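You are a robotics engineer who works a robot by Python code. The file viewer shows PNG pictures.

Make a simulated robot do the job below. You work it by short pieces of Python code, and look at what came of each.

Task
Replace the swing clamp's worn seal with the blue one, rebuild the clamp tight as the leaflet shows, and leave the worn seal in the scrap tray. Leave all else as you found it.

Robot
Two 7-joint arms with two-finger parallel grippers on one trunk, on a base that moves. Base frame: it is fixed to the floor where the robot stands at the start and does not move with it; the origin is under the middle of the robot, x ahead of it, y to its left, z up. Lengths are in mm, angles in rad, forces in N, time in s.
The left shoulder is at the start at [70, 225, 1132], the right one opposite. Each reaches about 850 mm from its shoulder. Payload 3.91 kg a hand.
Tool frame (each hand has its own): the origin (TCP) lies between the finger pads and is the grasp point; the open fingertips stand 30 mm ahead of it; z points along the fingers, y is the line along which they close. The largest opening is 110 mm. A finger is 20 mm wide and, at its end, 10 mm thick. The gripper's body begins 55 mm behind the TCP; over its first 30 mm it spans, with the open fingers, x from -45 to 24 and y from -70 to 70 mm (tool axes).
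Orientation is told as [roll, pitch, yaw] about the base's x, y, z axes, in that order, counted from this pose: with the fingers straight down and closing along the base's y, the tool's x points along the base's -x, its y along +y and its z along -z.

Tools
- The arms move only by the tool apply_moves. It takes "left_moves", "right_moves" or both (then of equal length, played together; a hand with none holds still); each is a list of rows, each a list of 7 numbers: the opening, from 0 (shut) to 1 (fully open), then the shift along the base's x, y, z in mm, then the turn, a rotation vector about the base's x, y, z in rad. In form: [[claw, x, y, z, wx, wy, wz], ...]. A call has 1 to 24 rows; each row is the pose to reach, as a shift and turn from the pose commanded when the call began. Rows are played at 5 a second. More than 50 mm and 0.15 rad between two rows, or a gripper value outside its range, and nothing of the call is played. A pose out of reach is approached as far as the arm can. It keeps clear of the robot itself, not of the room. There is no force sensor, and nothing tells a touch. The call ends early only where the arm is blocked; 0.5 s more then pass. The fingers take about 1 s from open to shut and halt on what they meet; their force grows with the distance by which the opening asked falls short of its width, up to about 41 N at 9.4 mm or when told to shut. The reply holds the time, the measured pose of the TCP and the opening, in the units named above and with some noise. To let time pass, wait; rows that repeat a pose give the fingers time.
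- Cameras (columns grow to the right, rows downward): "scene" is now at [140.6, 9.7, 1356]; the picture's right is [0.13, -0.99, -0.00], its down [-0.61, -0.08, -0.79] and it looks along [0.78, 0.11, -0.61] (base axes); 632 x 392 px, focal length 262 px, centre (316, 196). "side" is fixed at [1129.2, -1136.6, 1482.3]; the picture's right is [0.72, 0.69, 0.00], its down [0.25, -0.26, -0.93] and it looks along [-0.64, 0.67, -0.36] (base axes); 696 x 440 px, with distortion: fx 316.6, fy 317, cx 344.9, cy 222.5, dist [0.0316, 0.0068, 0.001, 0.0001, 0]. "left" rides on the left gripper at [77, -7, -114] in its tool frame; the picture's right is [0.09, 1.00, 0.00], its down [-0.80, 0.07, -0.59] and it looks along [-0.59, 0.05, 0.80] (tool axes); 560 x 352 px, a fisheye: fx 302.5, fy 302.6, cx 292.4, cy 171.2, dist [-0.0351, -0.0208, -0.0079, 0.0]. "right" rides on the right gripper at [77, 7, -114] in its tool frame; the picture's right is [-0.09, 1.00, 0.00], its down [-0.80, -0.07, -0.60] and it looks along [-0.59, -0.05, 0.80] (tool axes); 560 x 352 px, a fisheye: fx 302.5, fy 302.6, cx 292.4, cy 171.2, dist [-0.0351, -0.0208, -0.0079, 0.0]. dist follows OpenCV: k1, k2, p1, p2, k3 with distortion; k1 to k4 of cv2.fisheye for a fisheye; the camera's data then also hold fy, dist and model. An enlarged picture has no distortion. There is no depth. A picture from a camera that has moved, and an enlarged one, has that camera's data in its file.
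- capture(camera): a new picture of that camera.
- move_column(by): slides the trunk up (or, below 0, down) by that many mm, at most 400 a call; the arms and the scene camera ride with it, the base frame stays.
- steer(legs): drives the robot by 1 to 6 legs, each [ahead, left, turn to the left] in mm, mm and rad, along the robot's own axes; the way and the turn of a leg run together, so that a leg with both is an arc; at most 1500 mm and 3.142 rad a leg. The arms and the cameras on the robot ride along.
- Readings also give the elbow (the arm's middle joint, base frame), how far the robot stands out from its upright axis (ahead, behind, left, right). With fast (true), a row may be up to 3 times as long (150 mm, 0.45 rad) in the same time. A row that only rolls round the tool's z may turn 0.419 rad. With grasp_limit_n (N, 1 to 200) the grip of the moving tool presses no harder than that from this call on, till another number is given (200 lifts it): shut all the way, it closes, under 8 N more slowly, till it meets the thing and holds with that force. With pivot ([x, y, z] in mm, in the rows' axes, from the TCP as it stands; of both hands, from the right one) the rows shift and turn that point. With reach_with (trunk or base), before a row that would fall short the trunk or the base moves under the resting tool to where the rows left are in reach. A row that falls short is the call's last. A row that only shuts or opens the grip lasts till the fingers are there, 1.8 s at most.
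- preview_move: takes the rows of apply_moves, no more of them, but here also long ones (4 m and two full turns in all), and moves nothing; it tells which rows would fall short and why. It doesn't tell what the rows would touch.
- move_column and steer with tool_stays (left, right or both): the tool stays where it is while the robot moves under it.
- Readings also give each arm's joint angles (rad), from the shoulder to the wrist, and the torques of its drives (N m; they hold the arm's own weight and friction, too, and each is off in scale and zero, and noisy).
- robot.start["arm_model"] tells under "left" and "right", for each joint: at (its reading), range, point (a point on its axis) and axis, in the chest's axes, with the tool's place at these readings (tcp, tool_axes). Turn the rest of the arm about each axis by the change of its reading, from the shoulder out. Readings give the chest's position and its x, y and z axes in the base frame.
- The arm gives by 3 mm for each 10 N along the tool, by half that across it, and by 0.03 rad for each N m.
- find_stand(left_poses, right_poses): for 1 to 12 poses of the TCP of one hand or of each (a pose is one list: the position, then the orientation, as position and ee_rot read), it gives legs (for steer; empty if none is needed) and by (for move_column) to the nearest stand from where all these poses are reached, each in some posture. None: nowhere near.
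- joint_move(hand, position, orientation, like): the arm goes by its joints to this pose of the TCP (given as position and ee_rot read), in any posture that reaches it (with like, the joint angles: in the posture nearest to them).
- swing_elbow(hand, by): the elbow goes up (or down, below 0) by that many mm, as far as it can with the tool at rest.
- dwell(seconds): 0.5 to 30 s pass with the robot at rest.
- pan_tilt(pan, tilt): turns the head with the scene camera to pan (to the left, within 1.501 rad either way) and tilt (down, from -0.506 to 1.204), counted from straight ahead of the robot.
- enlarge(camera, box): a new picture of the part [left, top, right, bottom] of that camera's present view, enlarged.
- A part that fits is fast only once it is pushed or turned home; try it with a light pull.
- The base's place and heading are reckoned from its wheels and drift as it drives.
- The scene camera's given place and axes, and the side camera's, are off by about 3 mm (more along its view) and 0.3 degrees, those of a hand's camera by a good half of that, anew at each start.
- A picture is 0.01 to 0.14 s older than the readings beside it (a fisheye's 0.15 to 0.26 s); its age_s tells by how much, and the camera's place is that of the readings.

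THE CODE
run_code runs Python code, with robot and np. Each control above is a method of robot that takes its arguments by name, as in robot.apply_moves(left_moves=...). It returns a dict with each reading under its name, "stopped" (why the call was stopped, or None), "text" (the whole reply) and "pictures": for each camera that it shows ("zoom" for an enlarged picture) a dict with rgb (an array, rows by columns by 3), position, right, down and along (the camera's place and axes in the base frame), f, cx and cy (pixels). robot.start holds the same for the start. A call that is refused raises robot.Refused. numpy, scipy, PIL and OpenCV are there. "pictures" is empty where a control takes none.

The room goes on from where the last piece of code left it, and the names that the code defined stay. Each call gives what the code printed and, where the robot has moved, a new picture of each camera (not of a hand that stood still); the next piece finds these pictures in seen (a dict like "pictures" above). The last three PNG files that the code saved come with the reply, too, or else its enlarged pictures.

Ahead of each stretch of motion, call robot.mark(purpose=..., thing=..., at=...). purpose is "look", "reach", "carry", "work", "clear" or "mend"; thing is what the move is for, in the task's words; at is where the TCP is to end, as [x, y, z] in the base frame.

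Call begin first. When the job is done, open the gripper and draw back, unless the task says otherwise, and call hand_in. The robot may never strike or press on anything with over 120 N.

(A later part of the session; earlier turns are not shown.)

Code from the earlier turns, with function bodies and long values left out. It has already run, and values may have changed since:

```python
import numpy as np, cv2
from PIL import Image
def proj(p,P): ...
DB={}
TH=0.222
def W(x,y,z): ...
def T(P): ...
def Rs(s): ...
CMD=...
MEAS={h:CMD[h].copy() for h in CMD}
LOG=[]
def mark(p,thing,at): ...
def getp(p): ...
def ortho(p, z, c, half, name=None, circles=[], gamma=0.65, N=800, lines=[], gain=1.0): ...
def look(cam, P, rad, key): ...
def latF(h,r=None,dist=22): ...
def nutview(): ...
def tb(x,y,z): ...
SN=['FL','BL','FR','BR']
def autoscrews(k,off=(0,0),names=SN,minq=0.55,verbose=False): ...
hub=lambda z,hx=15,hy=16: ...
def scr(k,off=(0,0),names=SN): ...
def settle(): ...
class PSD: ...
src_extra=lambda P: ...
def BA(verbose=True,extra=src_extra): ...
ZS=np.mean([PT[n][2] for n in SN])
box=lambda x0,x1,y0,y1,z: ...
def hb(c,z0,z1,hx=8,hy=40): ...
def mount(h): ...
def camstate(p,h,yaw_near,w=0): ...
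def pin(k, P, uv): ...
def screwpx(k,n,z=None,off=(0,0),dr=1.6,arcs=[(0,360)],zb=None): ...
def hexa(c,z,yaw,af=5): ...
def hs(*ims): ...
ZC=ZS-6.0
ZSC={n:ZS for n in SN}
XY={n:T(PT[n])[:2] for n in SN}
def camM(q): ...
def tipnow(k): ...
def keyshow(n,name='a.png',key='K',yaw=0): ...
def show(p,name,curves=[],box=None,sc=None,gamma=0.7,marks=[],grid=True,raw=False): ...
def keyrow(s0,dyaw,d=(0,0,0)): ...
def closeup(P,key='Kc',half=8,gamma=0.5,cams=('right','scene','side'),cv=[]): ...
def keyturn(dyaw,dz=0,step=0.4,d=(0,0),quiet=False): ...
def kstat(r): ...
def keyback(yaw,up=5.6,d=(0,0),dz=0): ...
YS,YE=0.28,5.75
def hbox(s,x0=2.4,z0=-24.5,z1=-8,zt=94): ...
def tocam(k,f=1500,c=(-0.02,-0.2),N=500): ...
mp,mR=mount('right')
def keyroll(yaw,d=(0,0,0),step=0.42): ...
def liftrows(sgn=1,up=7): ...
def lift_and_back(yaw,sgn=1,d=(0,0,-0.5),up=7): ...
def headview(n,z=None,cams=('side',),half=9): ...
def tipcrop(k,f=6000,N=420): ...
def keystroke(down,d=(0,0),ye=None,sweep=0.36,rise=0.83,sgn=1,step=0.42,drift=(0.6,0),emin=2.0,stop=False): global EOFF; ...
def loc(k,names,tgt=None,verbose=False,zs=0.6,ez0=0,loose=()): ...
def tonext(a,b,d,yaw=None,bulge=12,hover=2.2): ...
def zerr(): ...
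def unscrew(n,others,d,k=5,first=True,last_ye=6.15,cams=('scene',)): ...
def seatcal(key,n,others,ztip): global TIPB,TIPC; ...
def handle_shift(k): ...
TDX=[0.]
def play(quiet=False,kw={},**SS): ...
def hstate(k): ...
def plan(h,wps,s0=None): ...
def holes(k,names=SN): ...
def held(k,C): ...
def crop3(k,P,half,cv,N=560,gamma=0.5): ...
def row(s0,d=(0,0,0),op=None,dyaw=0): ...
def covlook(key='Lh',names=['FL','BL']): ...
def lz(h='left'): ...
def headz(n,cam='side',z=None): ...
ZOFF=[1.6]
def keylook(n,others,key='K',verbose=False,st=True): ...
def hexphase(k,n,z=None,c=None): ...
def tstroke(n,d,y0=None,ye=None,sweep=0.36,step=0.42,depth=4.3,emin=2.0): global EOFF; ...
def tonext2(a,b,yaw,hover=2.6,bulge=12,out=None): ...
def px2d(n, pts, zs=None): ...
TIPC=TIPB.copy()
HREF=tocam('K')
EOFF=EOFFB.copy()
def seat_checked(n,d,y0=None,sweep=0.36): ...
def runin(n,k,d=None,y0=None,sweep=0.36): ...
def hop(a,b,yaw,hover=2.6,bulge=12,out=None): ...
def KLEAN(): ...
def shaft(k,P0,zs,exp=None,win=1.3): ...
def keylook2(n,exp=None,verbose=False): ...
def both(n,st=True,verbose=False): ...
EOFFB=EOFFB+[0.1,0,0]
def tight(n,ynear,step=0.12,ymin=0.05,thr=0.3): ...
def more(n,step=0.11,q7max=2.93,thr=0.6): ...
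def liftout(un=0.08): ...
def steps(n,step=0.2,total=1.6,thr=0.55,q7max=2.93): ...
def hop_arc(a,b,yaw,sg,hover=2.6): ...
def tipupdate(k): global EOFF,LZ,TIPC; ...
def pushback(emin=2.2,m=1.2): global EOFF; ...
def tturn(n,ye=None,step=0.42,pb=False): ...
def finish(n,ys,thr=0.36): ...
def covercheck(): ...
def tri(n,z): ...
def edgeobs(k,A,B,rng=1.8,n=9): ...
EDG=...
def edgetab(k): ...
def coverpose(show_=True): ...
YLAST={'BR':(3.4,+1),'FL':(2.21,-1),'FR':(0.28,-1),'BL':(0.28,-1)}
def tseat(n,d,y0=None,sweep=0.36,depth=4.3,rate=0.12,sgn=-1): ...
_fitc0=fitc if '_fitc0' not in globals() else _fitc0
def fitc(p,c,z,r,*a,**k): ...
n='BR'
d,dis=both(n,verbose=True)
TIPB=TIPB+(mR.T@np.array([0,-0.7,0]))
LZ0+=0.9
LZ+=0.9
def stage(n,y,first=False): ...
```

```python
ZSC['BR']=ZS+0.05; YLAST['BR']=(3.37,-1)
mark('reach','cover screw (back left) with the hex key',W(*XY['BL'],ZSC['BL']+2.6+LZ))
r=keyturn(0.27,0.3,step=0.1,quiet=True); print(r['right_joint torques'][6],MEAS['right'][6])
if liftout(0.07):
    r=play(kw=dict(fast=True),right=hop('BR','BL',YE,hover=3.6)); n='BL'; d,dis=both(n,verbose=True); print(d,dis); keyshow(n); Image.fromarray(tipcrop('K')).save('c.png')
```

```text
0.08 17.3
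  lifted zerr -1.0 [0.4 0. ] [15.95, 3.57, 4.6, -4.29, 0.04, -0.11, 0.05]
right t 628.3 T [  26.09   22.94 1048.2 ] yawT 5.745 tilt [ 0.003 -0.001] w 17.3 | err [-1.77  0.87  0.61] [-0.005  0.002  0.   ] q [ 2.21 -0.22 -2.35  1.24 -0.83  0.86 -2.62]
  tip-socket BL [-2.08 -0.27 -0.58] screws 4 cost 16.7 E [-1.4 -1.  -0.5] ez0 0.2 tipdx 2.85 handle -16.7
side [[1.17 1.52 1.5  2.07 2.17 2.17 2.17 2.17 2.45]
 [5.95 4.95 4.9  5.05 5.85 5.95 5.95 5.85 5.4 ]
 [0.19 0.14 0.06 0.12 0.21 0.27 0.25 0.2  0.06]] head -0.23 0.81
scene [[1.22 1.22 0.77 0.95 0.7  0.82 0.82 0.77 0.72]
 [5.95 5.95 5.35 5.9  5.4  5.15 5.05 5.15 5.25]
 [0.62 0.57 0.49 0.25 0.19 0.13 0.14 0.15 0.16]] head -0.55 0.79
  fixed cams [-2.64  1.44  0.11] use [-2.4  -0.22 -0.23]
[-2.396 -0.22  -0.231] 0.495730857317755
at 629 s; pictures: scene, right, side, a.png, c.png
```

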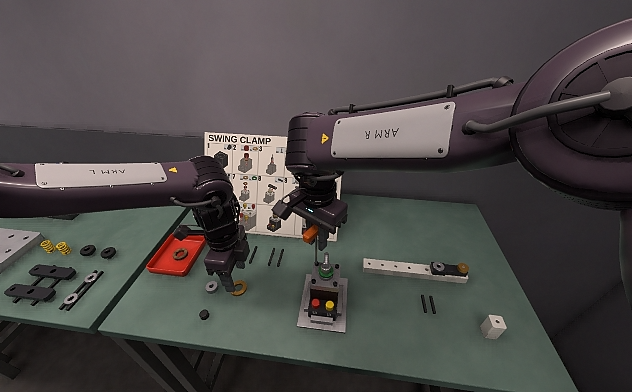

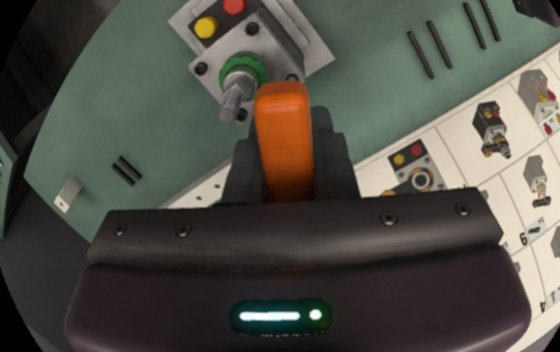

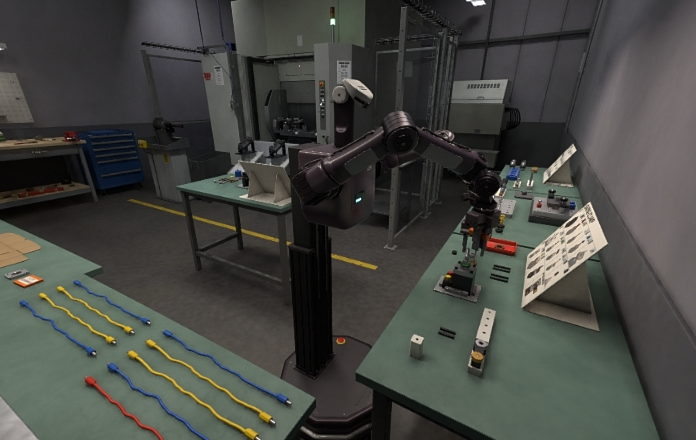

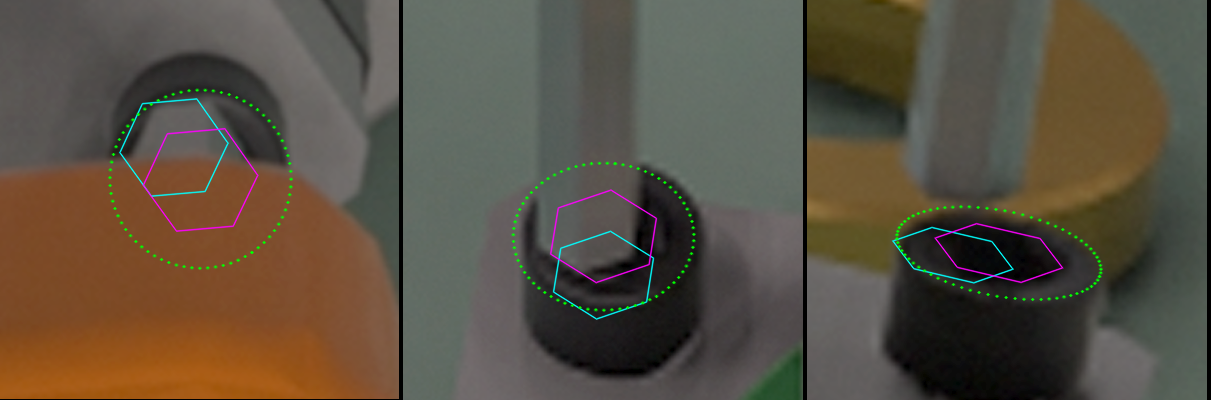

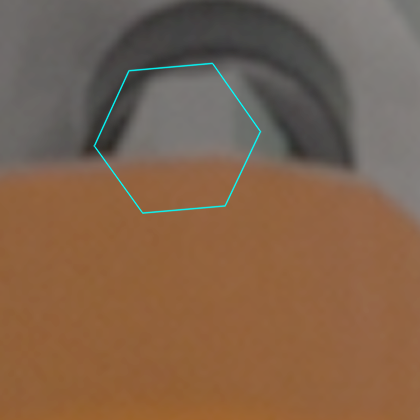

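```python
def recal(n,d,dy_extra=0):
    global TIPB,TIPC,HREF,LZ0,LZ,EOFFB,EOFF
    q=getp('K'); new=(W(XY[n][0]+d[0],XY[n][1]+d[1],ZSC[n]+d[2])-q['position'])@camM(q); dl=mR@(new-TIPC); print('shift in tool axes',dl.round(2))
    EOFFB=EOFF+[dl[0],dl[1]+dy_extra,0]; EOFF=EOFFB.copy(); TIPB=new; TIPC=new.copy(); HREF=tocam('K'); TDX[0]=0; LZ0=LZ=CMD['right'][2]+ZOFF[0]-(ZSC[n]+d[2]); print('EOFF',EOFF,'LZ',LZ)
ZOFF[0]=0.8
print('tool-frame tip before',(Rs(hstate('K')).T@(W(*tipnow('K'))-hstate('K')[:3])).round(2),EOFF)
recal(n,np.array([-2.5,1.45,3.9]),-0.6)
print('tool-frame tip after',(Rs(hstate('K')).T@(W(*tipnow('K'))-hstate('K')[:3])).round(2))
P=W(*XY[n],1000); look('side',P,60,'Dk'); look('scene',P,60,'Sk')
for k in('Dk','Sk'):
    zs=np.arange(8,56,6); u,o=shaft(k,W(*XY[n],ZSC[n]),zs,np.array([-2.5,1.45]),2); print(k,u,o.T.round(2),np.polyfit(zs,o[:,0],1))
Image.fromarray(hs(show('Dk',None,[],sc=1.,grid=False),show('Sk',None,[],sc=1.,grid=False))).save('b.png')
```

```text
tool-frame tip before [ 4.36 -1.06 93.13] [ 4.331 -0.6    0.   ]
shift in tool axes [ 1.2   1.27 -4.48]
EOFF [5.533 0.072 0.   ] LZ 90.5304039969219
tool-frame tip after [ 5.57  0.21 88.65]
Dk [-0.995 -0.102] [[2.25 2.27 1.55 2.37 2.27 2.4  2.45 2.45]
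 [5.9  5.95 4.9  5.95 5.95 5.4  5.4  5.4 ]
 [0.24 0.17 0.05 0.17 0.08 0.1  0.11 0.16]] [0.009 1.981]
Sk [-0.132  0.991] [[0.82 0.82 0.85 0.87 0.92 0.87 0.8  0.77]
 [5.15 5.15 5.2  5.05 5.15 5.15 5.3  5.25]
 [0.14 0.17 0.17 0.17 0.19 0.2  0.24 0.24]] [-0.001  0.864]
at 629 s; pictures: b.png
```

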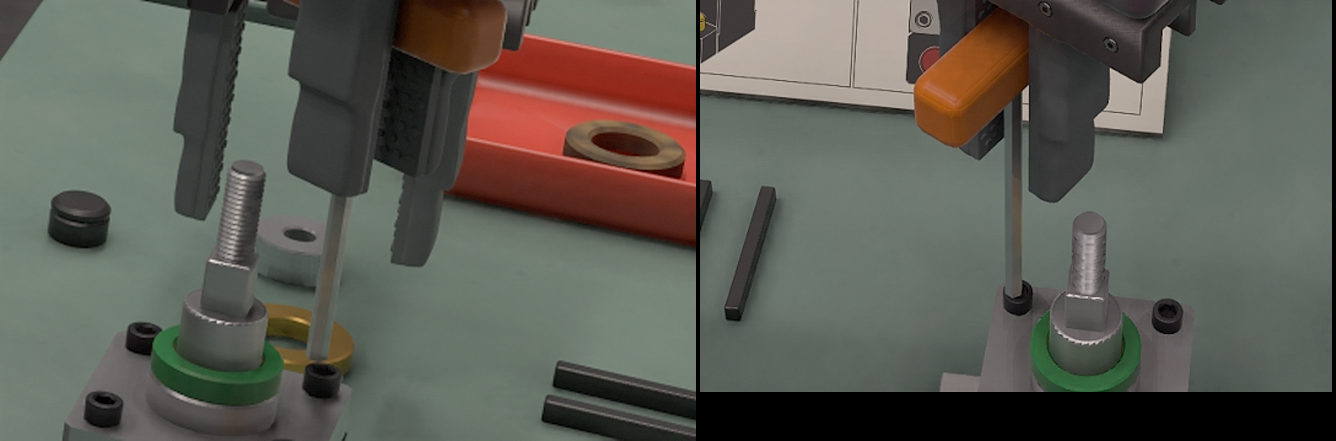

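```python
def KLEAN(): y=CMD['right'][3]-TH; return -np.array([np.cos(y),np.sin(y)])*(0.005-TDX[0]/90)
def tostop(n,ys,thr=0.5):
    log=[]
    for i,y in enumerate(ys):
        r=tturn(n,ye=y,step=0.42); tq=r['right_joint torques'][6]; w=float(MEAS['right'][6]); log.append((round(float(y),2),tq,w,float(r['right_joint angles'][6])))
        if tq>thr or w>17.7 or r['right_joint angles'][6]>2.88: break
    print(log,latF('right',dist=94)); return tq>thr or w>17.7
mark('work','cover screw (back left)',CMD['right'][:3]-[0,0,7])
if seat_checked(n,np.array([-2.5,1.45,3.9])):
    print(tostop(n,[2.4,2.0,1.6,1.3,1.05,0.85,0.68,0.53,0.38,0.23,0.08,-0.07]))
coverpose(); print(tri(n,ZS))
```

```text
seated zerr 1.7 F [0.4 0.1]
[(2.4, 0.03, 17.3, 0.456), (2.0, 0.07, 17.3, 0.843), (1.6, 0.04, 17.3, 1.229), (1.3, 0.06, 17.3, 1.524), (1.05, 0.08, 17.3, 1.754), (0.85, 0.11, 17.3, 1.969), (0.68, 0.08, 17.3, 2.133), (0.53, 0.06, 17.3, 2.288), (0.38, 0.13, 17.3, 2.412), (0.23, 0.14, 17.3, 2.571), (0.08, 0.16, 17.3, 2.691), (-0.07, 0.2, 17.3, 2.845)] [-0.5  1. ]
False
  front edge dX (Y -8,22) [-1.18 -0.65]  left edge dY (X 0,27) [-0.71 -1.13]  scene front [-0.82 -0.41]  side right top [-0.12  0.16]  green [-0.44 -0.65 17.    0.62]
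(array([ 0.2 , -0.58,  0.27]), [np.float64(0.82), np.float64(0.81)])
at 639 s; pictures: scene, right, side, b.png
```

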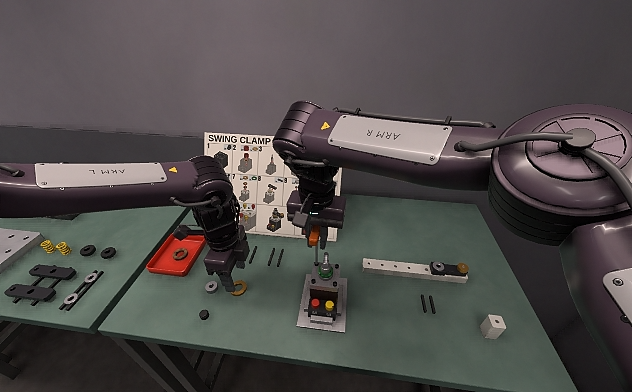

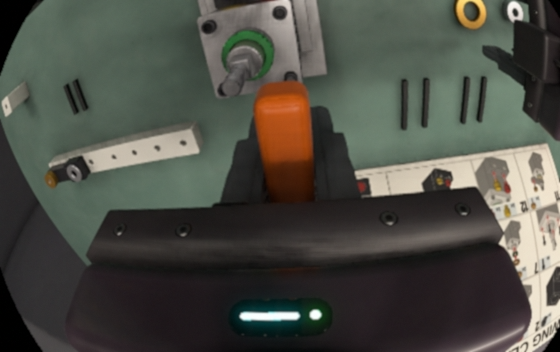

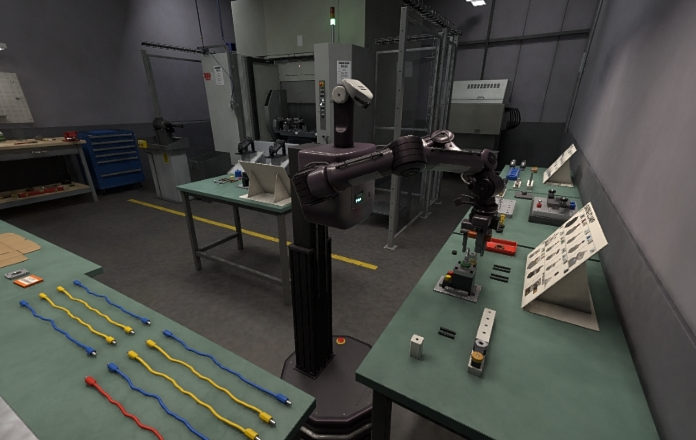

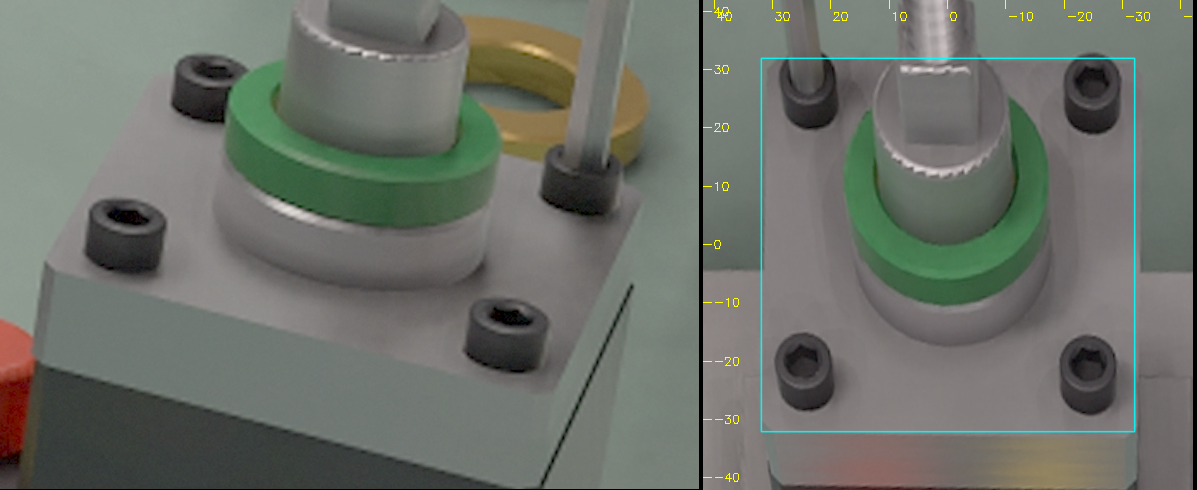

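```python
seq=[]
for c,m,r in LOG:
    if 125<r['t']<331:
        kr=T(c['right'][:3]); nm=min(SN,key=lambda k:np.linalg.norm(XY[k]-kr[:2])); it=(nm,round(float(c['right'][3]-TH),2),round(float(kr[2]),1))
        if not seq or seq[-1][1:4]!=it: seq.append((r['t'],)+it+(r['right_joint torques'][6],))
for nm in SN: print(nm,[s[:1]+s[2:] for s in seq if s[1]==nm])
for k in('SK1','Snut0','S1','S3','S6','Srod'):
    try:
        q=getp(k); print(k,[(m,np.round(np.array(hexphase(k,m,ZS))*[1,57.3,1,1],1).tolist()) for m in SN if 5<proj(q,W(*XY[m],ZS))[0][0]<q['rgb'].shape[1]-5 and 5<proj(q,W(*XY[m],ZS))[0][1]<q['rgb'].shape[0]-5])
    except Exception as e: print(k,e)
```

```text
FL [(196.4, 0.75, 1051.4, -0.02), (200.8, 5.75, 1045.8, -0.05), (204.9, 0.28, 1051.5, 0.01), (209.7, 5.75, 1046.1, -0.05), (213.8, 0.28, 1051.8, -0.04), (218.5, 5.75, 1047.2, -0.03), (222.4, 0.28, 1052.9, -0.04), (227.2, 5.75, 1047.9, -0.03), (231.3, 0.28, 1053.6, -0.04), (236.3, 6.15, 1048.6, -0.02), (237.5, 6.08, 1056.1, -0.05)]
BL [(240.7, 0.75, 1051.4, -0.02), (245.0, 5.75, 1046.2, -0.03), (249.1, 0.28, 1051.9, -0.05), (253.9, 5.75, 1046.9, -0.01), (258.0, 0.28, 1052.6, -0.03), (262.7, 5.75, 1047.5, -0.07), (266.7, 0.28, 1053.2, -0.04), (271.3, 5.75, 1048.1, -0.03), (275.8, 0.28, 1053.8, -0.05), (278.1, 0.64, 1049.2, -0.04), (279.5, 0.64, 1041.2, 0.03), (284.0, 6.15, 1042.0, -0.04)]
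FR [(127.9, 0.53, 1067.7, -0.04), (129.8, 0.53, 1048.7, -0.03), (132.1, 0.53, 1043.1, 0.03), (135.8, 0.83, 1043.1, -0.01), (137.6, 1.05, 1043.1, 0.04), (138.8, 1.17, 1041.5, -0.02), (139.6, 1.31, 1041.5, -0.08), (140.4, 1.45, 1041.5, -0.07), (141.2, 1.59, 1041.5, -0.05), (142.8, 3.19, 1041.9, -0.02), (144.1, 4.49, 1042.1, -0.03), (145.4, 5.75, 1042.3, -0.05), (149.5, 0.28, 1048.9, -0.05), (154.0, 5.75, 1046.1, -0.03), (155.5, 5.68, 1053.1, -0.04), (159.1, 0.28, 1053.1, -0.02), (163.8, 5.75, 1047.4, -0.05), (167.7, 0.28, 1054.4, -0.03), (172.5, 5.75, 1048.3, -0.02), (176.5, 0.28, 1055.3, 0.01), (181.2, 5.75, 1049.7, -0.01), (185.4, 0.28, 1056.5, 0.02), (190.2, 5.75, 1049.5, -0.01), (194.2, 0.28, 1056.0, -0.01)]
BR [(288.0, 0.75, 1044.5, -0.01), (292.5, 5.75, 1039.6, -0.01), (296.4, 0.28, 1045.3, -0.05), (301.2, 5.75, 1039.4, -0.04), (305.2, 0.28, 1045.1, 0.02), (309.9, 5.75, 1040.3, -0.04), (314.0, 0.28, 1046.0, -0.03), (318.6, 5.75, 1041.3, 0.0), (322.7, 0.28, 1047.0, 0.0), (327.6, 6.15, 1042.4, -0.04), (329.0, 6.08, 1049.9, -0.04)]
SK1 [('FL', [0.8, 0.0, -0.4, -0.0]), ('FR', [1.6, 56.0, -0.6, -0.2])]
Snut0 [('FL', [1.4, 0.0, -0.6, -0.0]), ('BL', [1.5, 0.0, -0.2, -0.0]), ('BR', [0.3, 36.0, 0.2, -0.4])]
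S1 [('FL', [1.5, 56.0, -0.6, 0.2]), ('BL', [1.5, 4.0, -0.2, -0.2]), ('FR', [1.2, 52.0, -0.6, -0.0]), ('BR', [0.3, 36.0, -0.0, -0.4])]
S3 [('FL', [1.6, 56.0, -0.4, -0.0]), ('BL', [1.6, 0.0, -0.0, -0.2]), ('FR', [1.4, 4.0, -0.6, -0.4]), ('BR', [0.3, 32.0, 0.2, -0.2])]
S6 [('FL', [1.5, 0.0, -0.6, -0.0]), ('BL', [1.2, 56.0, -0.2, -0.2]), ('BR', [0.2, 28.0, -0.6, -0.8])]
Srod [('FL', [1.4, 4.0, -0.6, -0.2]), ('BL', [1.5, 0.0, -0.2, -0.2]), ('FR', [1.7, 0.0, -0.6, -0.2]), ('BR', [1.8, 0.0, -0.4, -0.4])]
at 639 s; pictures: none, as the robot has not moved
```

```python
ZSC['BL']=ZS; YLAST['BL']=(-0.07,-1)
print('BR phase',np.round(np.array(hexphase('Sh','BR',ZS,XY['BR']+[-0.5,-0.8]))*[1,57.3,1,1],1),'FL',np.round(np.array(hexphase('Sh','FL',ZS))*[1,57.3,1,1],1))
mark('reach','cover screw (front right) with the hex key',W(*XY['FR'],ZSC['FR']+2.6+LZ))
if liftout(0.08):
    r=play(kw=dict(fast=True),right=hop_arc('BL','FR',YE,-1,hover=3.2)); n='FR'; d,dis=both(n,verbose=True); print(d,dis); keyshow(n); Image.fromarray(tipcrop('K')).save('c.png')
```

```text
BR phase [ 1.6 24.  -0.4 -0. ] FL [ 1.5 12.  -0.2  0.2]
  lifted zerr 0.1 [ 0.1 -0.2] [16.65, 3.73, 4.18, -3.88, -0.03, -0.05, -0.01]
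right t 643.3 T [ -20.64  -25.01 1046.9 ] yawT 5.744 tilt [-0.001 -0.006] w 17.3 | err [-2.95  2.41  0.15] [-0.006 -0.002 -0.005] q [ 2.36 -0.06 -2.36  1.6  -0.7   0.75 -2.48]
  tip-socket FR [-0.91  0.67  3.25] screws 3 cost 10.2 E [ 1.  -1.4 -1.3] ez0 -1.3 tipdx 1.22 handle 0.0
side [[1.67 1.67 1.65 1.6  1.6  1.6  1.6  1.55 1.55]
 [5.55 5.55 5.6  5.5  5.6  5.6  5.5  5.5  5.5 ]
 [0.35 0.31 0.26 0.29 0.24 0.28 0.28 0.3  0.37]] head 0.29 0.83
scene [[-0.6  -0.6  -0.58  1.97 -0.4  -0.25 -0.3  -0.28 -0.3 ]
 [ 5.8   5.7   5.55  4.95  5.6   5.3   5.1   5.15  5.  ]
 [ 0.37  0.31  0.13  0.04  0.05  0.05  0.09  0.1   0.1 ]] head 0.03 0.82
  fixed cams [-1.29 -0.64  3.2 ] use [-1.1   0.67  3.22]
[-1.095  0.666  3.224] 0.3812893736554358
at 644 s; pictures: scene, right, side, a.png, c.png
```

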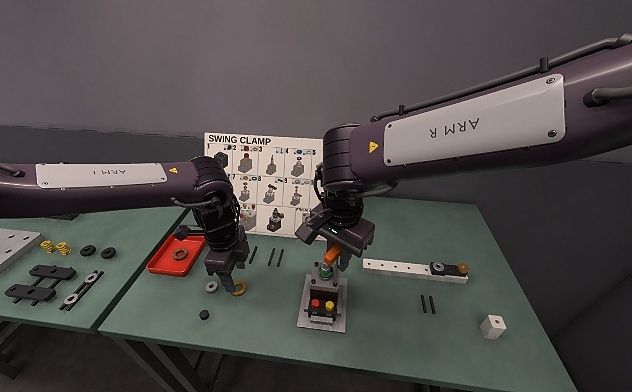

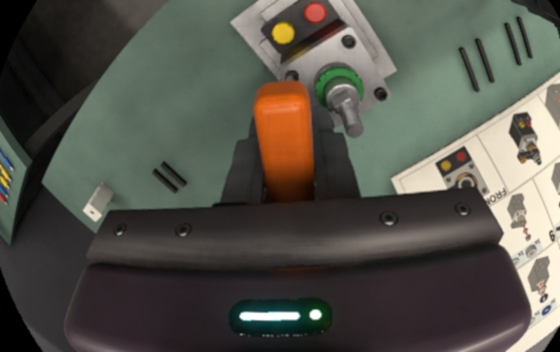

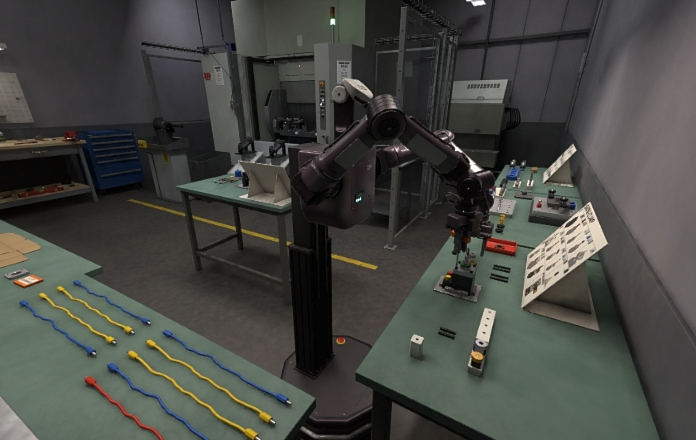

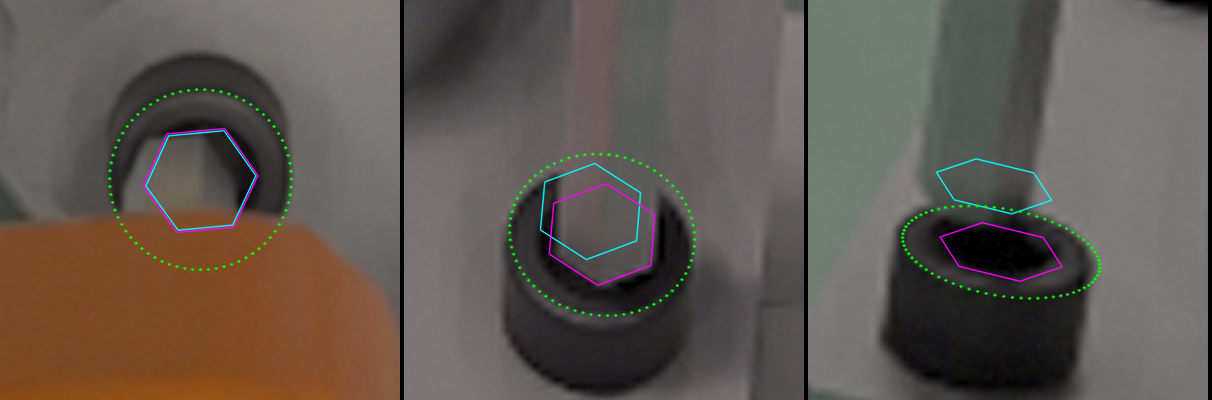

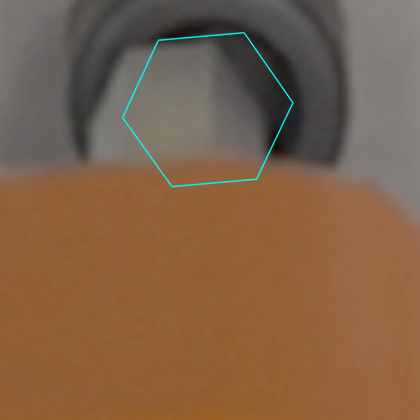

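```python
EOFF=EOFF+[0,-0.7,0]; EOFFB=EOFFB+[0,-0.7,0]; TIPB=TIPB+(mR.T@np.array([0,-0.9,0]))
mark('work','cover screw (front right)',CMD['right'][:3]-[0,0,7])
if seat_checked(n,np.array([-1.35,-0.5,3.2])):
    tturn(n,ye=2.4,pb=True)
    print(tostop(n,[2.0,1.7,1.45,1.25,1.05,0.85,0.65,0.45,0.25,0.08]))
coverpose(); print(tri(n,ZS))
```

```text
seated zerr 0.7 F [ 0.8 -0.3]
[(2.0, 0.06, 17.3, 0.997), (1.7, 0.09, 17.3, 1.299), (1.45, 0.09, 17.3, 1.546), (1.25, 0.1, 17.3, 1.724), (1.05, 0.15, 17.3, 1.934), (0.85, 0.13, 17.3, 2.121), (0.65, 0.13, 17.3, 2.325), (0.45, 0.2, 17.3, 2.505), (0.25, 0.23, 17.3, 2.702), (0.08, 0.25, 17.3, 2.848)] [-1.   0.9]
False
Traceback (most recent call last):
  File "code158", line 6, in <module>
    coverpose(); print(tri(n,ZS))
    ~~~~~~~~~^^
  File "code146", line 11, in coverpose
    fr=ed('Dh',2)-0.24; lf=-(ed('Sh',2)+0.2); ft=ed('Sh',0)-[0,0.06]; rt=ed('Dh',0)+[0.33,0.21]
       ~~^^^^^^^^
  File "code146", line 10, in ed
    c=np.polyfit(x[best],v[best],1); return np.polyval(c,[0,1])
TypeError: expected 1D vector for x
at 654 s; pictures: scene, right, side, 1539_zoom.png, 1541_zoom.png
```

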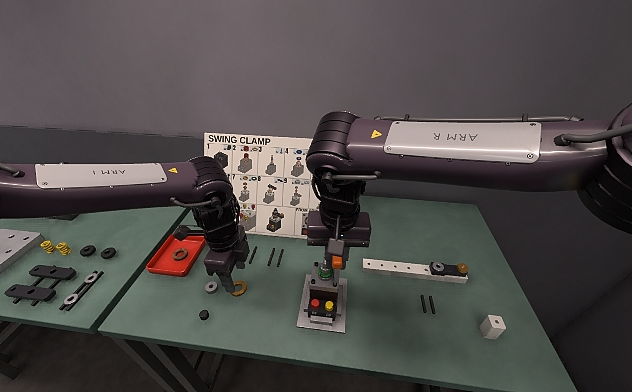

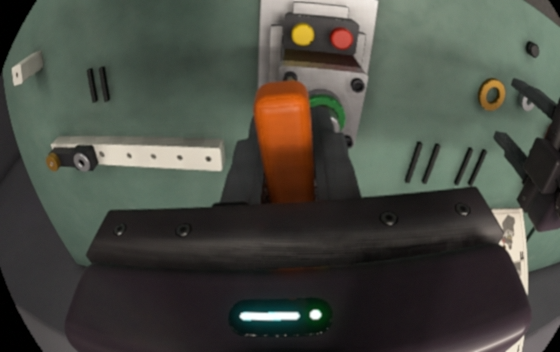

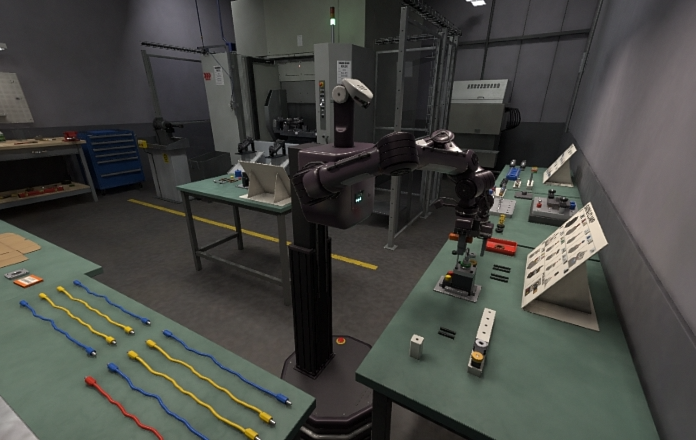

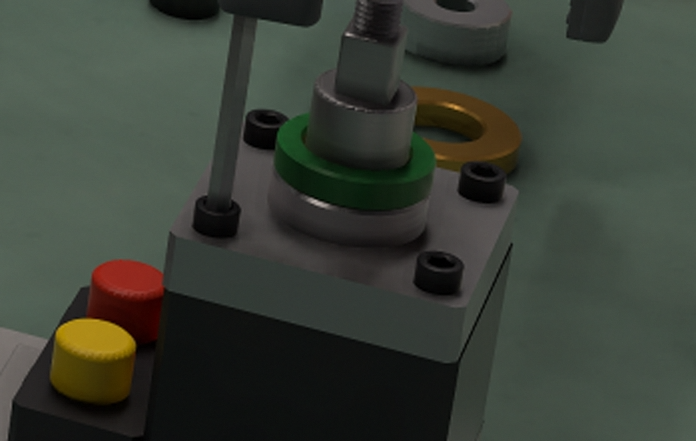

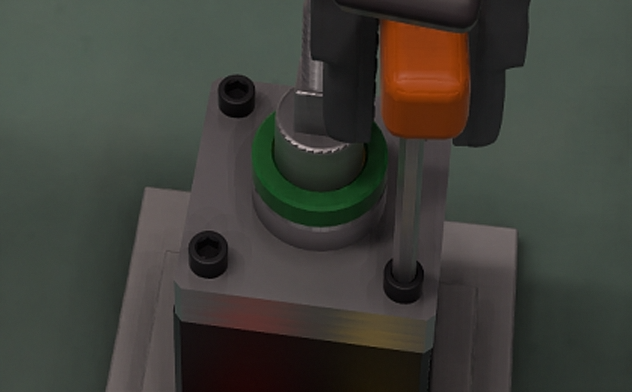

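```python
ZSC['FR']=ZS; YLAST['FR']=(0.08,-1)
def coverpose(show_=True):
    look('side',W(0,0,945),50,'Dh'); look('scene',W(0,0,945),50,'Sh')
    def ed(k,i,rng=2.2): 
        A,B=EDG[DB[k]['cam']][i]; q=getp(k); o=edgeobs(k,A,B,rng); v=np.array([(uv-proj(q,W(*p))[0])@nn/sc for _,p,uv,nn,sc,g in o]); x=np.linspace(0,1,len(v))
        best=None
        for i in range(len(v)):
            for j in range(i+3,len(v)):
                c=np.polyfit(x[[i,j]],v[[i,j]],1); m=np.abs(np.polyval(c,x)-v)<0.1
                if abs(c[0])<1.0 and (best is None or m.sum()>best.sum()): best=m
        if best is None or best.sum()<4: return np.array([np.nan,np.nan])
        c=np.polyfit(x[best],v[best],1); return np.polyval(c,[0,1])
    fr=ed('Dh',2)-0.24; lf=-(ed('Sh',2)+0.2); ft=ed('Sh',0)-[0,0.06]; rt=ed('Dh',0)+[0.33,0.21]
    print('  front edge dX (Y -8,22)',fr.round(2),' left edge dY (X 0,27)',lf.round(2),' scene front',ft.round(2),' side right top',rt.round(2),' green',fitc('Sh',(0,0),964.6,17,dr=1.8,zfar=957,fix=True).round(2))
    if show_: Image.fromarray(hs(crop3('Dh',W(0,0,945),50,[],N=700),ortho('Sh',ZC,(0,0),42,None,lines=[box(-32,32,-32,32,ZC)],N=490,gamma=0.55))).save('b.png')
coverpose(False)
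mark('reach','cover screw (front left) with the hex key',W(*XY['FL'],ZSC['FL']+2.6+LZ))
if liftout(0.08):
    r=play(kw=dict(fast=True),right=hop('FR','FL',5.70,hover=3.2)); n='FL'; d,dis=both(n,verbose=True); print(d,dis,EOFF); keyshow(n); Image.fromarray(tipcrop('K')).save('c.png')
```

```text
front edge dX (Y -8,22) [nan nan]  left edge dY (X 0,27) [-0.74 -1.18]  scene front [-0.94 -0.49]  side right top [0.24 0.22]  green [-0.54 -0.79 17.    0.58]
  lifted zerr -0.1 [-0.1 -0.1] [15.46, 2.95, 5.3, -3.17, -0.05, 0.01, -0.03]
right t 658.5 T [ -18.76   24.22 1047.3 ] yawT 5.695 tilt [-0.004 -0.004] w 17.3 | err [-1.34  2.75  1.06] [-0.005 -0.005 -0.003] q [ 2.29 -0.18 -2.29  1.45 -0.78  0.79 -2.43]
  tip-socket FL [0.25 1.02 3.64] screws 3 cost 6.8 E [ 0.3 -1.4 -2.1] ez0 -2.5 tipdx 1.23 handle 0.0
side [[-1.   -0.85 -0.8  -0.75 -0.83 -0.83 -0.88 -0.9  -0.93]
 [ 4.9   5.3   5.5   5.5   5.45  5.35  5.35  5.4   5.45]
 [ 0.16  0.17  0.14  0.1   0.14  0.16  0.15  0.19  0.19]] head -0.55 0.78
scene [[0.97 0.92 0.85 1.25 1.27 1.1  2.07 1.72 1.37]
 [5.25 5.15 5.3  4.9  5.05 4.9  5.95 5.95 5.95]
 [0.42 0.33 0.18 0.08 0.09 0.08 0.07 0.08 0.12]] head 0.21 0.8
  fixed cams [0.16 0.78 3.2 ] use [0.23 0.88 3.42]
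[0.226 0.881 3.421] 0.13178600493007764 [ 6.768 -0.628  0.   ]
at 659 s; pictures: scene, right, side, a.png, c.png
```

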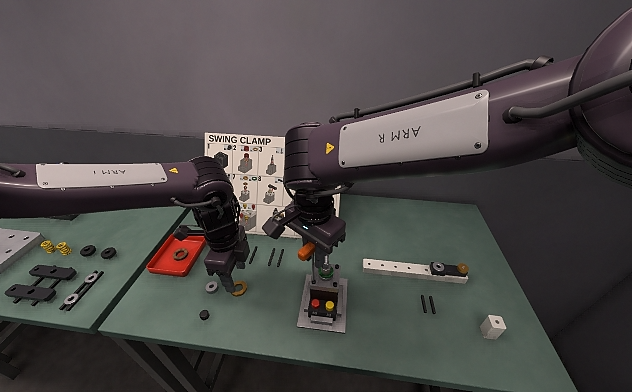

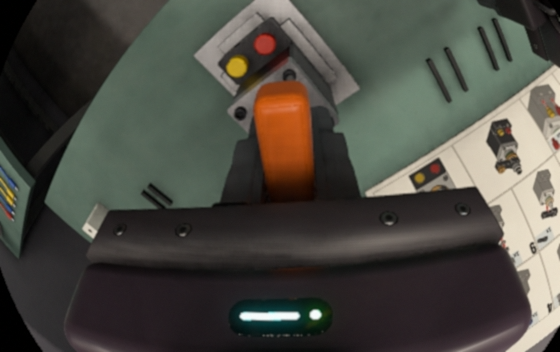

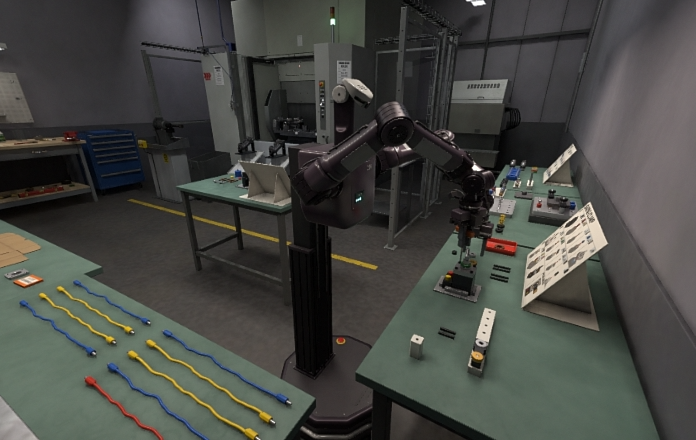

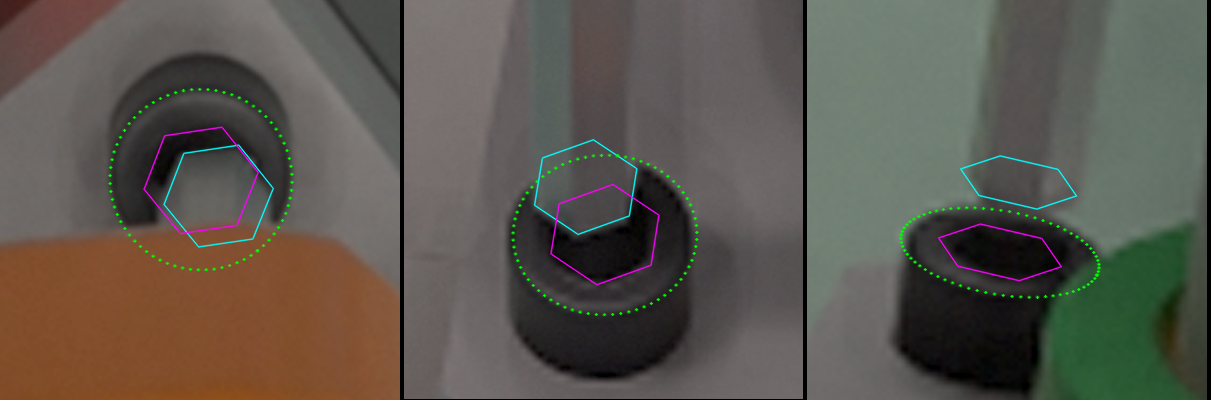

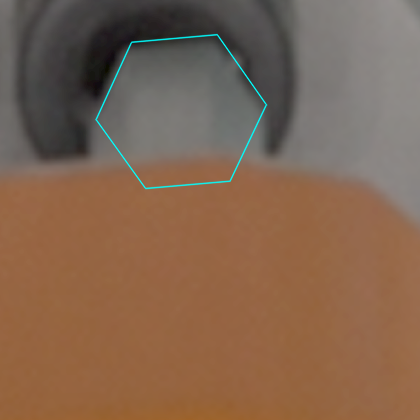

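```python
def tostop(n,ys,thr=0.5,wmax=17.7):
    log=[]
    for i,y in enumerate(ys):
        r=tturn(n,ye=y,step=0.42); tq=r['right_joint torques'][6]; w=float(MEAS['right'][6]); log.append((round(float(y),2),tq,w))
        if tq>thr or w>wmax or r['right_joint angles'][6]>2.88: break
    print(log,latF('right',dist=94)); return tq>thr or w>wmax
mark('work','cover screw (front left)',CMD['right'][:3]-[0,0,7])
if seat_checked(n,np.array([0.2,0.85,3.4])):
    tturn(n,ye=4.6,pb=True)
    st=tostop(n,[4.2,3.8,3.4,3.0,2.6,2.3],thr=0.68,wmax=17.9); coverpose(False)
    if not st: st=tostop(n,[2.05,1.8,1.55,1.3,1.05,0.8],thr=0.68,wmax=17.9)
coverpose(); print(tri(n,ZS))
```

```text
seated zerr 1.4 F [-0.9 -0.4]
[(4.2, 0.16, 17.3), (3.8, 0.22, 17.3), (3.4, 0.28, 17.3), (3.0, 0.36, 17.3), (2.6, 0.39, 17.3), (2.3, 0.47, 17.1)] [-2.6 -1.1]
  front edge dX (Y -8,22) [-1.21 -0.66]  left edge dY (X 0,27) [nan nan]  scene front [-1.31 -0.89]  side right top [0.17 0.26]  green [-0.82 -0.59 17.    0.58]
[(2.05, 0.52, 17.1), (1.8, 0.75, 17.7)] [-3.7 -1.7]
  front edge dX (Y -8,22) [-1.17 -0.71]  left edge dY (X 0,27) [nan nan]  scene front [-1.11 -0.67]  side right top [0.15 0.27]  green [-0.63 -0.64 17.    0.57]
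(array([ 0.22,  0.21, -0.05]), [np.float64(0.71), np.float64(0.81)])
at 667 s; pictures: scene, right, side, b.png
```

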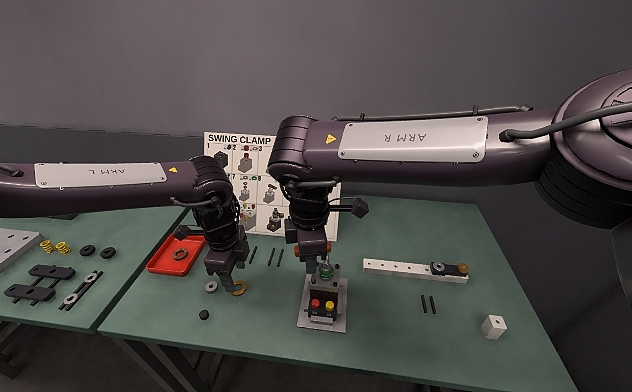

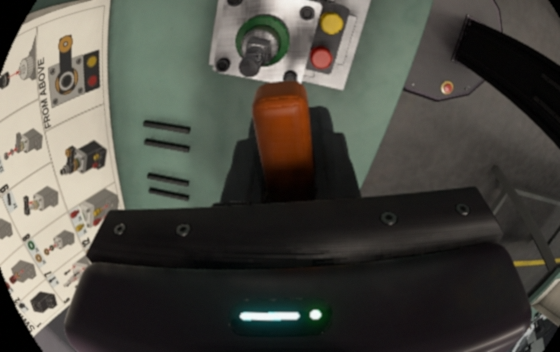

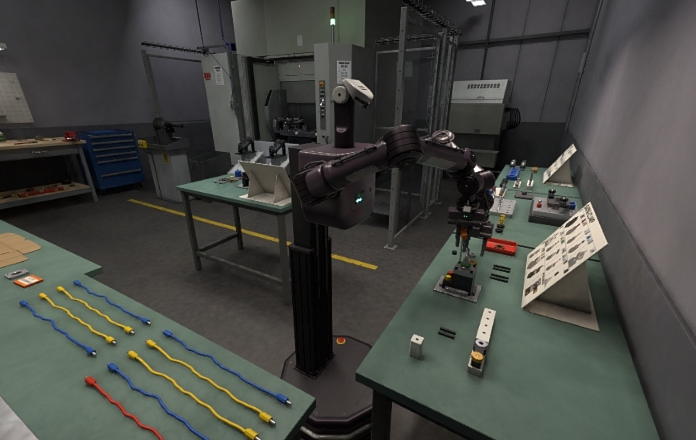

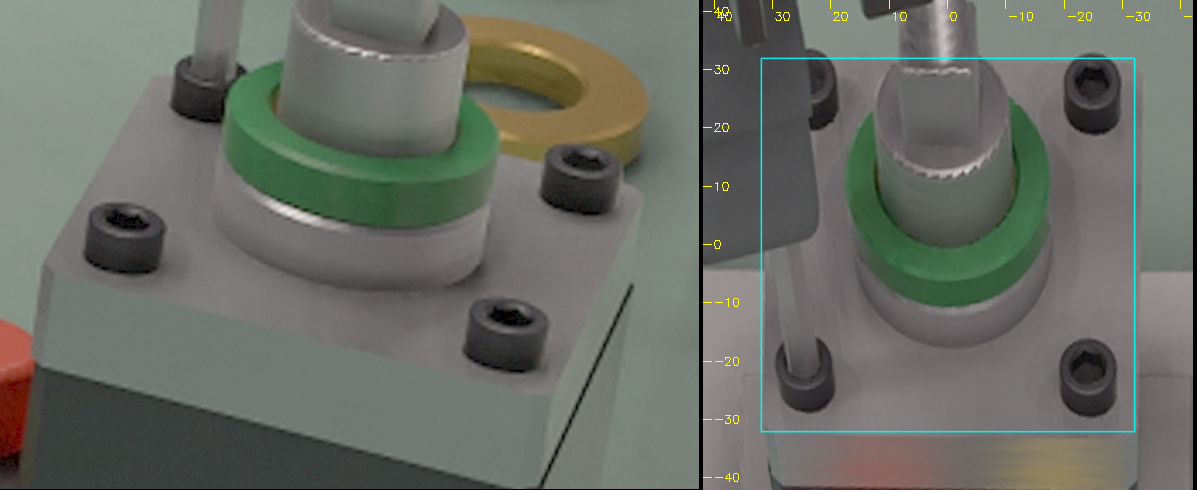

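```python
r=keyturn(-0.06,0,step=0.1,quiet=True); print(r['right_joint torques'][6],MEAS['right'][6],MEAS['right'][3]-CMD['right'][3])
```

```text
0.87 18.6 0.03205408930310738
at 667 s; pictures: scene, right, side
```

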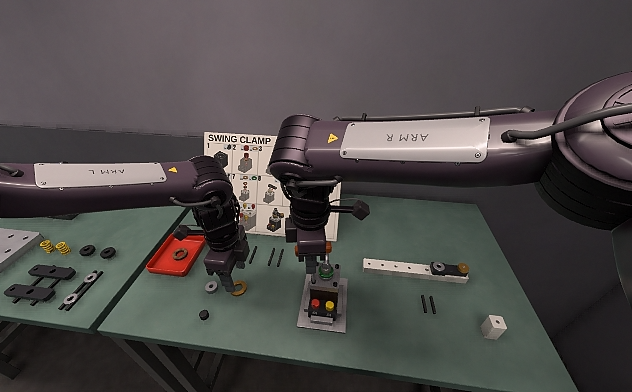

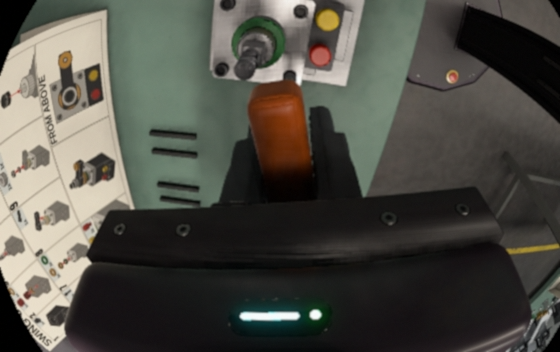

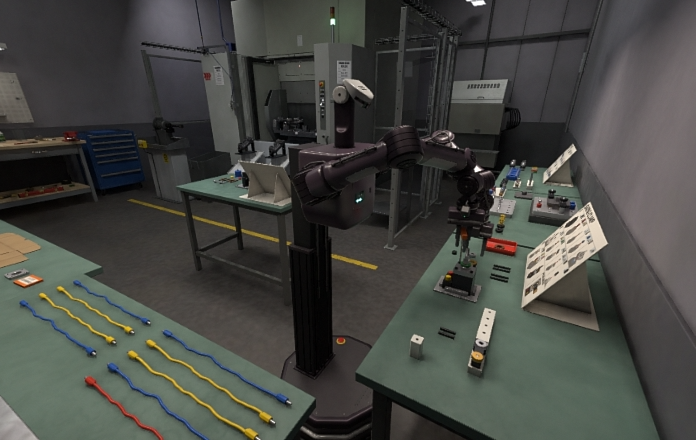

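```python
ZSC['FL']=ZS-0.2; YLAST['FL']=(1.85,-1)
mark('reach','cover screw (back left) with the hex key',W(*XY['BL'],ZSC['BL']+2.6+LZ))
r=keyturn(0.11,0.3,step=0.06,quiet=True); print(r['right_joint torques'][6],MEAS['right'][6])
if liftout(0.07):
    r=play(kw=dict(fast=True),right=hop('FL','BL',5.42,hover=3.4)); n='BL'; d,dis=both(n,verbose=True); print(d,dis,EOFF); keyshow(n); Image.fromarray(tipcrop('K')).save('c.png')
```

```text
0.24 17.4
  lifted zerr 0.8 [0.2 0.2] [14.91, 3.88, 4.58, -4.09, 0.07, -0.05, 0.01]
right t 671.6 T [  25.39   21.67 1047.1 ] yawT 5.413 tilt [-0.002 -0.005] w 17.2 | err [-3.12  1.61  0.8 ] [-0.007 -0.003 -0.004] q [ 2.16 -0.2  -2.26  1.21 -0.98  0.8  -2.39]
  tip-socket BL [-1.88  1.44  3.71] screws 3 cost 4.6 E [ 0.  -0.5 -2.6] ez0 -2.9 tipdx 1.20 handle -0.0
side [[2.4  2.5  2.5  2.5  2.5  2.47 2.4  2.52 2.15]
 [5.   5.3  5.2  5.3  5.3  5.35 5.2  5.25 4.9 ]
 [0.15 0.16 0.17 0.21 0.27 0.24 0.17 0.08 0.07]] head -0.19 0.91
scene [[0.42 0.45 0.47 0.5  0.5  0.45 0.47 0.55 0.5 ]
 [5.85 5.8  5.75 5.8  5.7  5.7  5.65 5.6  5.6 ]
 [0.19 0.13 0.11 0.11 0.1  0.11 0.12 0.12 0.14]] head -0.55 0.78
  fixed cams [-2.78  0.7   3.4 ] use [-1.86  1.05  3.55]
[-1.858  1.054  3.555] 0.7089545131644651 [ 6.732 -0.628  0.   ]
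at 672 s; pictures: scene, right, side, a.png, c.png
```

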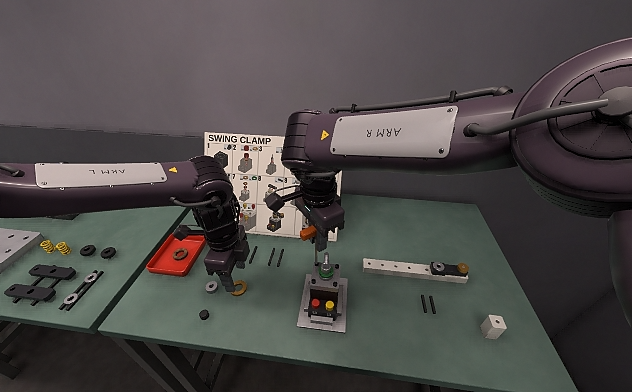

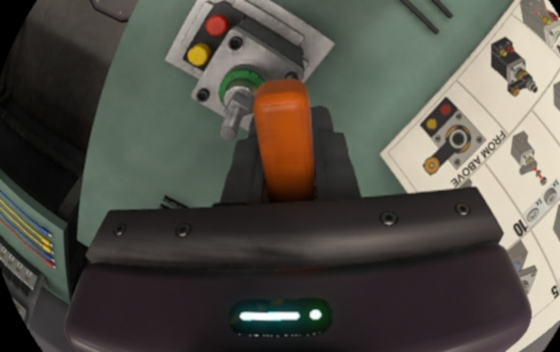

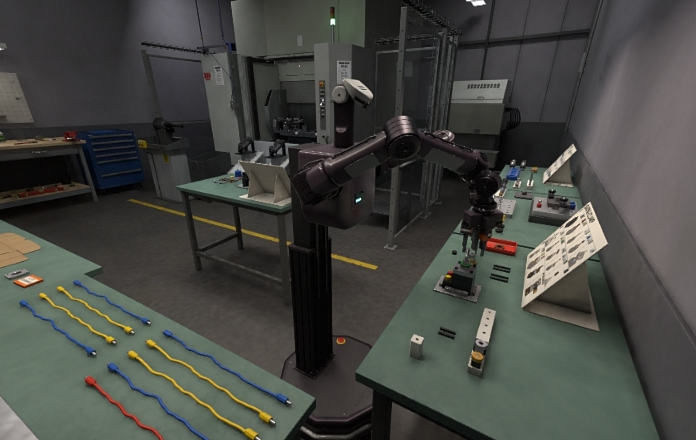

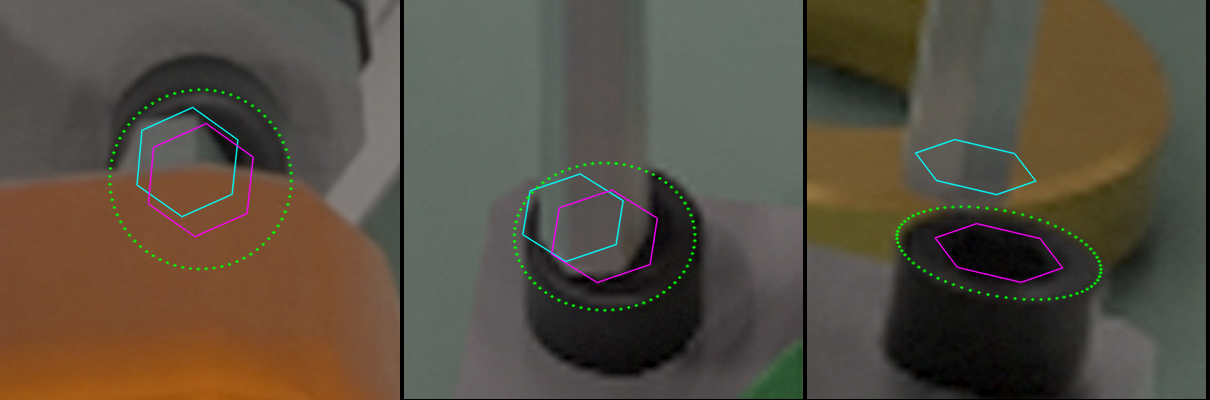

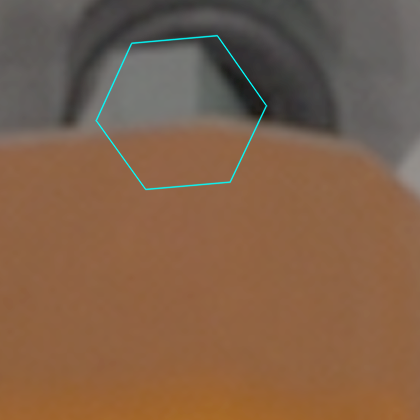

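```python
mark('work','cover screw (back left)',CMD['right'][:3]-[0,0,7])
r=tseat(n,np.array([-2.65,0.8,3.5]),sweep=0.33,rate=0.11); ze=zerr()-ZOFF[0]; print(ze,r['right_joint torques'][6],MEAS['right'][6],latF('right',dist=94))
if ze<2.8 and MEAS['right'][6]<17.7:
    st=tostop(n,list(np.arange(4.85,0.5,-0.24)),thr=0.72,wmax=17.8)
coverpose(); print(tri(n,ZS))
```

```text
1.0926838527881955 0.21 17.2 [ 0.7 -1.2]
[(4.85, 0.23, 17.2), (4.61, 0.26, 17.2), (4.37, 0.28, 17.2), (4.13, 0.3, 17.2), (3.89, 0.39, 17.2), (3.65, 0.42, 17.2), (3.41, 0.47, 17.2), (3.17, 0.51, 17.2), (2.93, 0.87, 19.4)] [-0.5  0.7]
  front edge dX (Y -8,22) [-1.3  -0.83]  left edge dY (X 0,27) [-0.85 -1.27]  scene front [-1.37 -0.92]  side right top [0.18 0.27]  green [-0.86 -0.74 17.    0.64]
(array([ 0.18, -0.61,  0.23]), [np.float64(0.8), np.float64(0.82)])
at 679 s; pictures: scene, right, side, b.png
```

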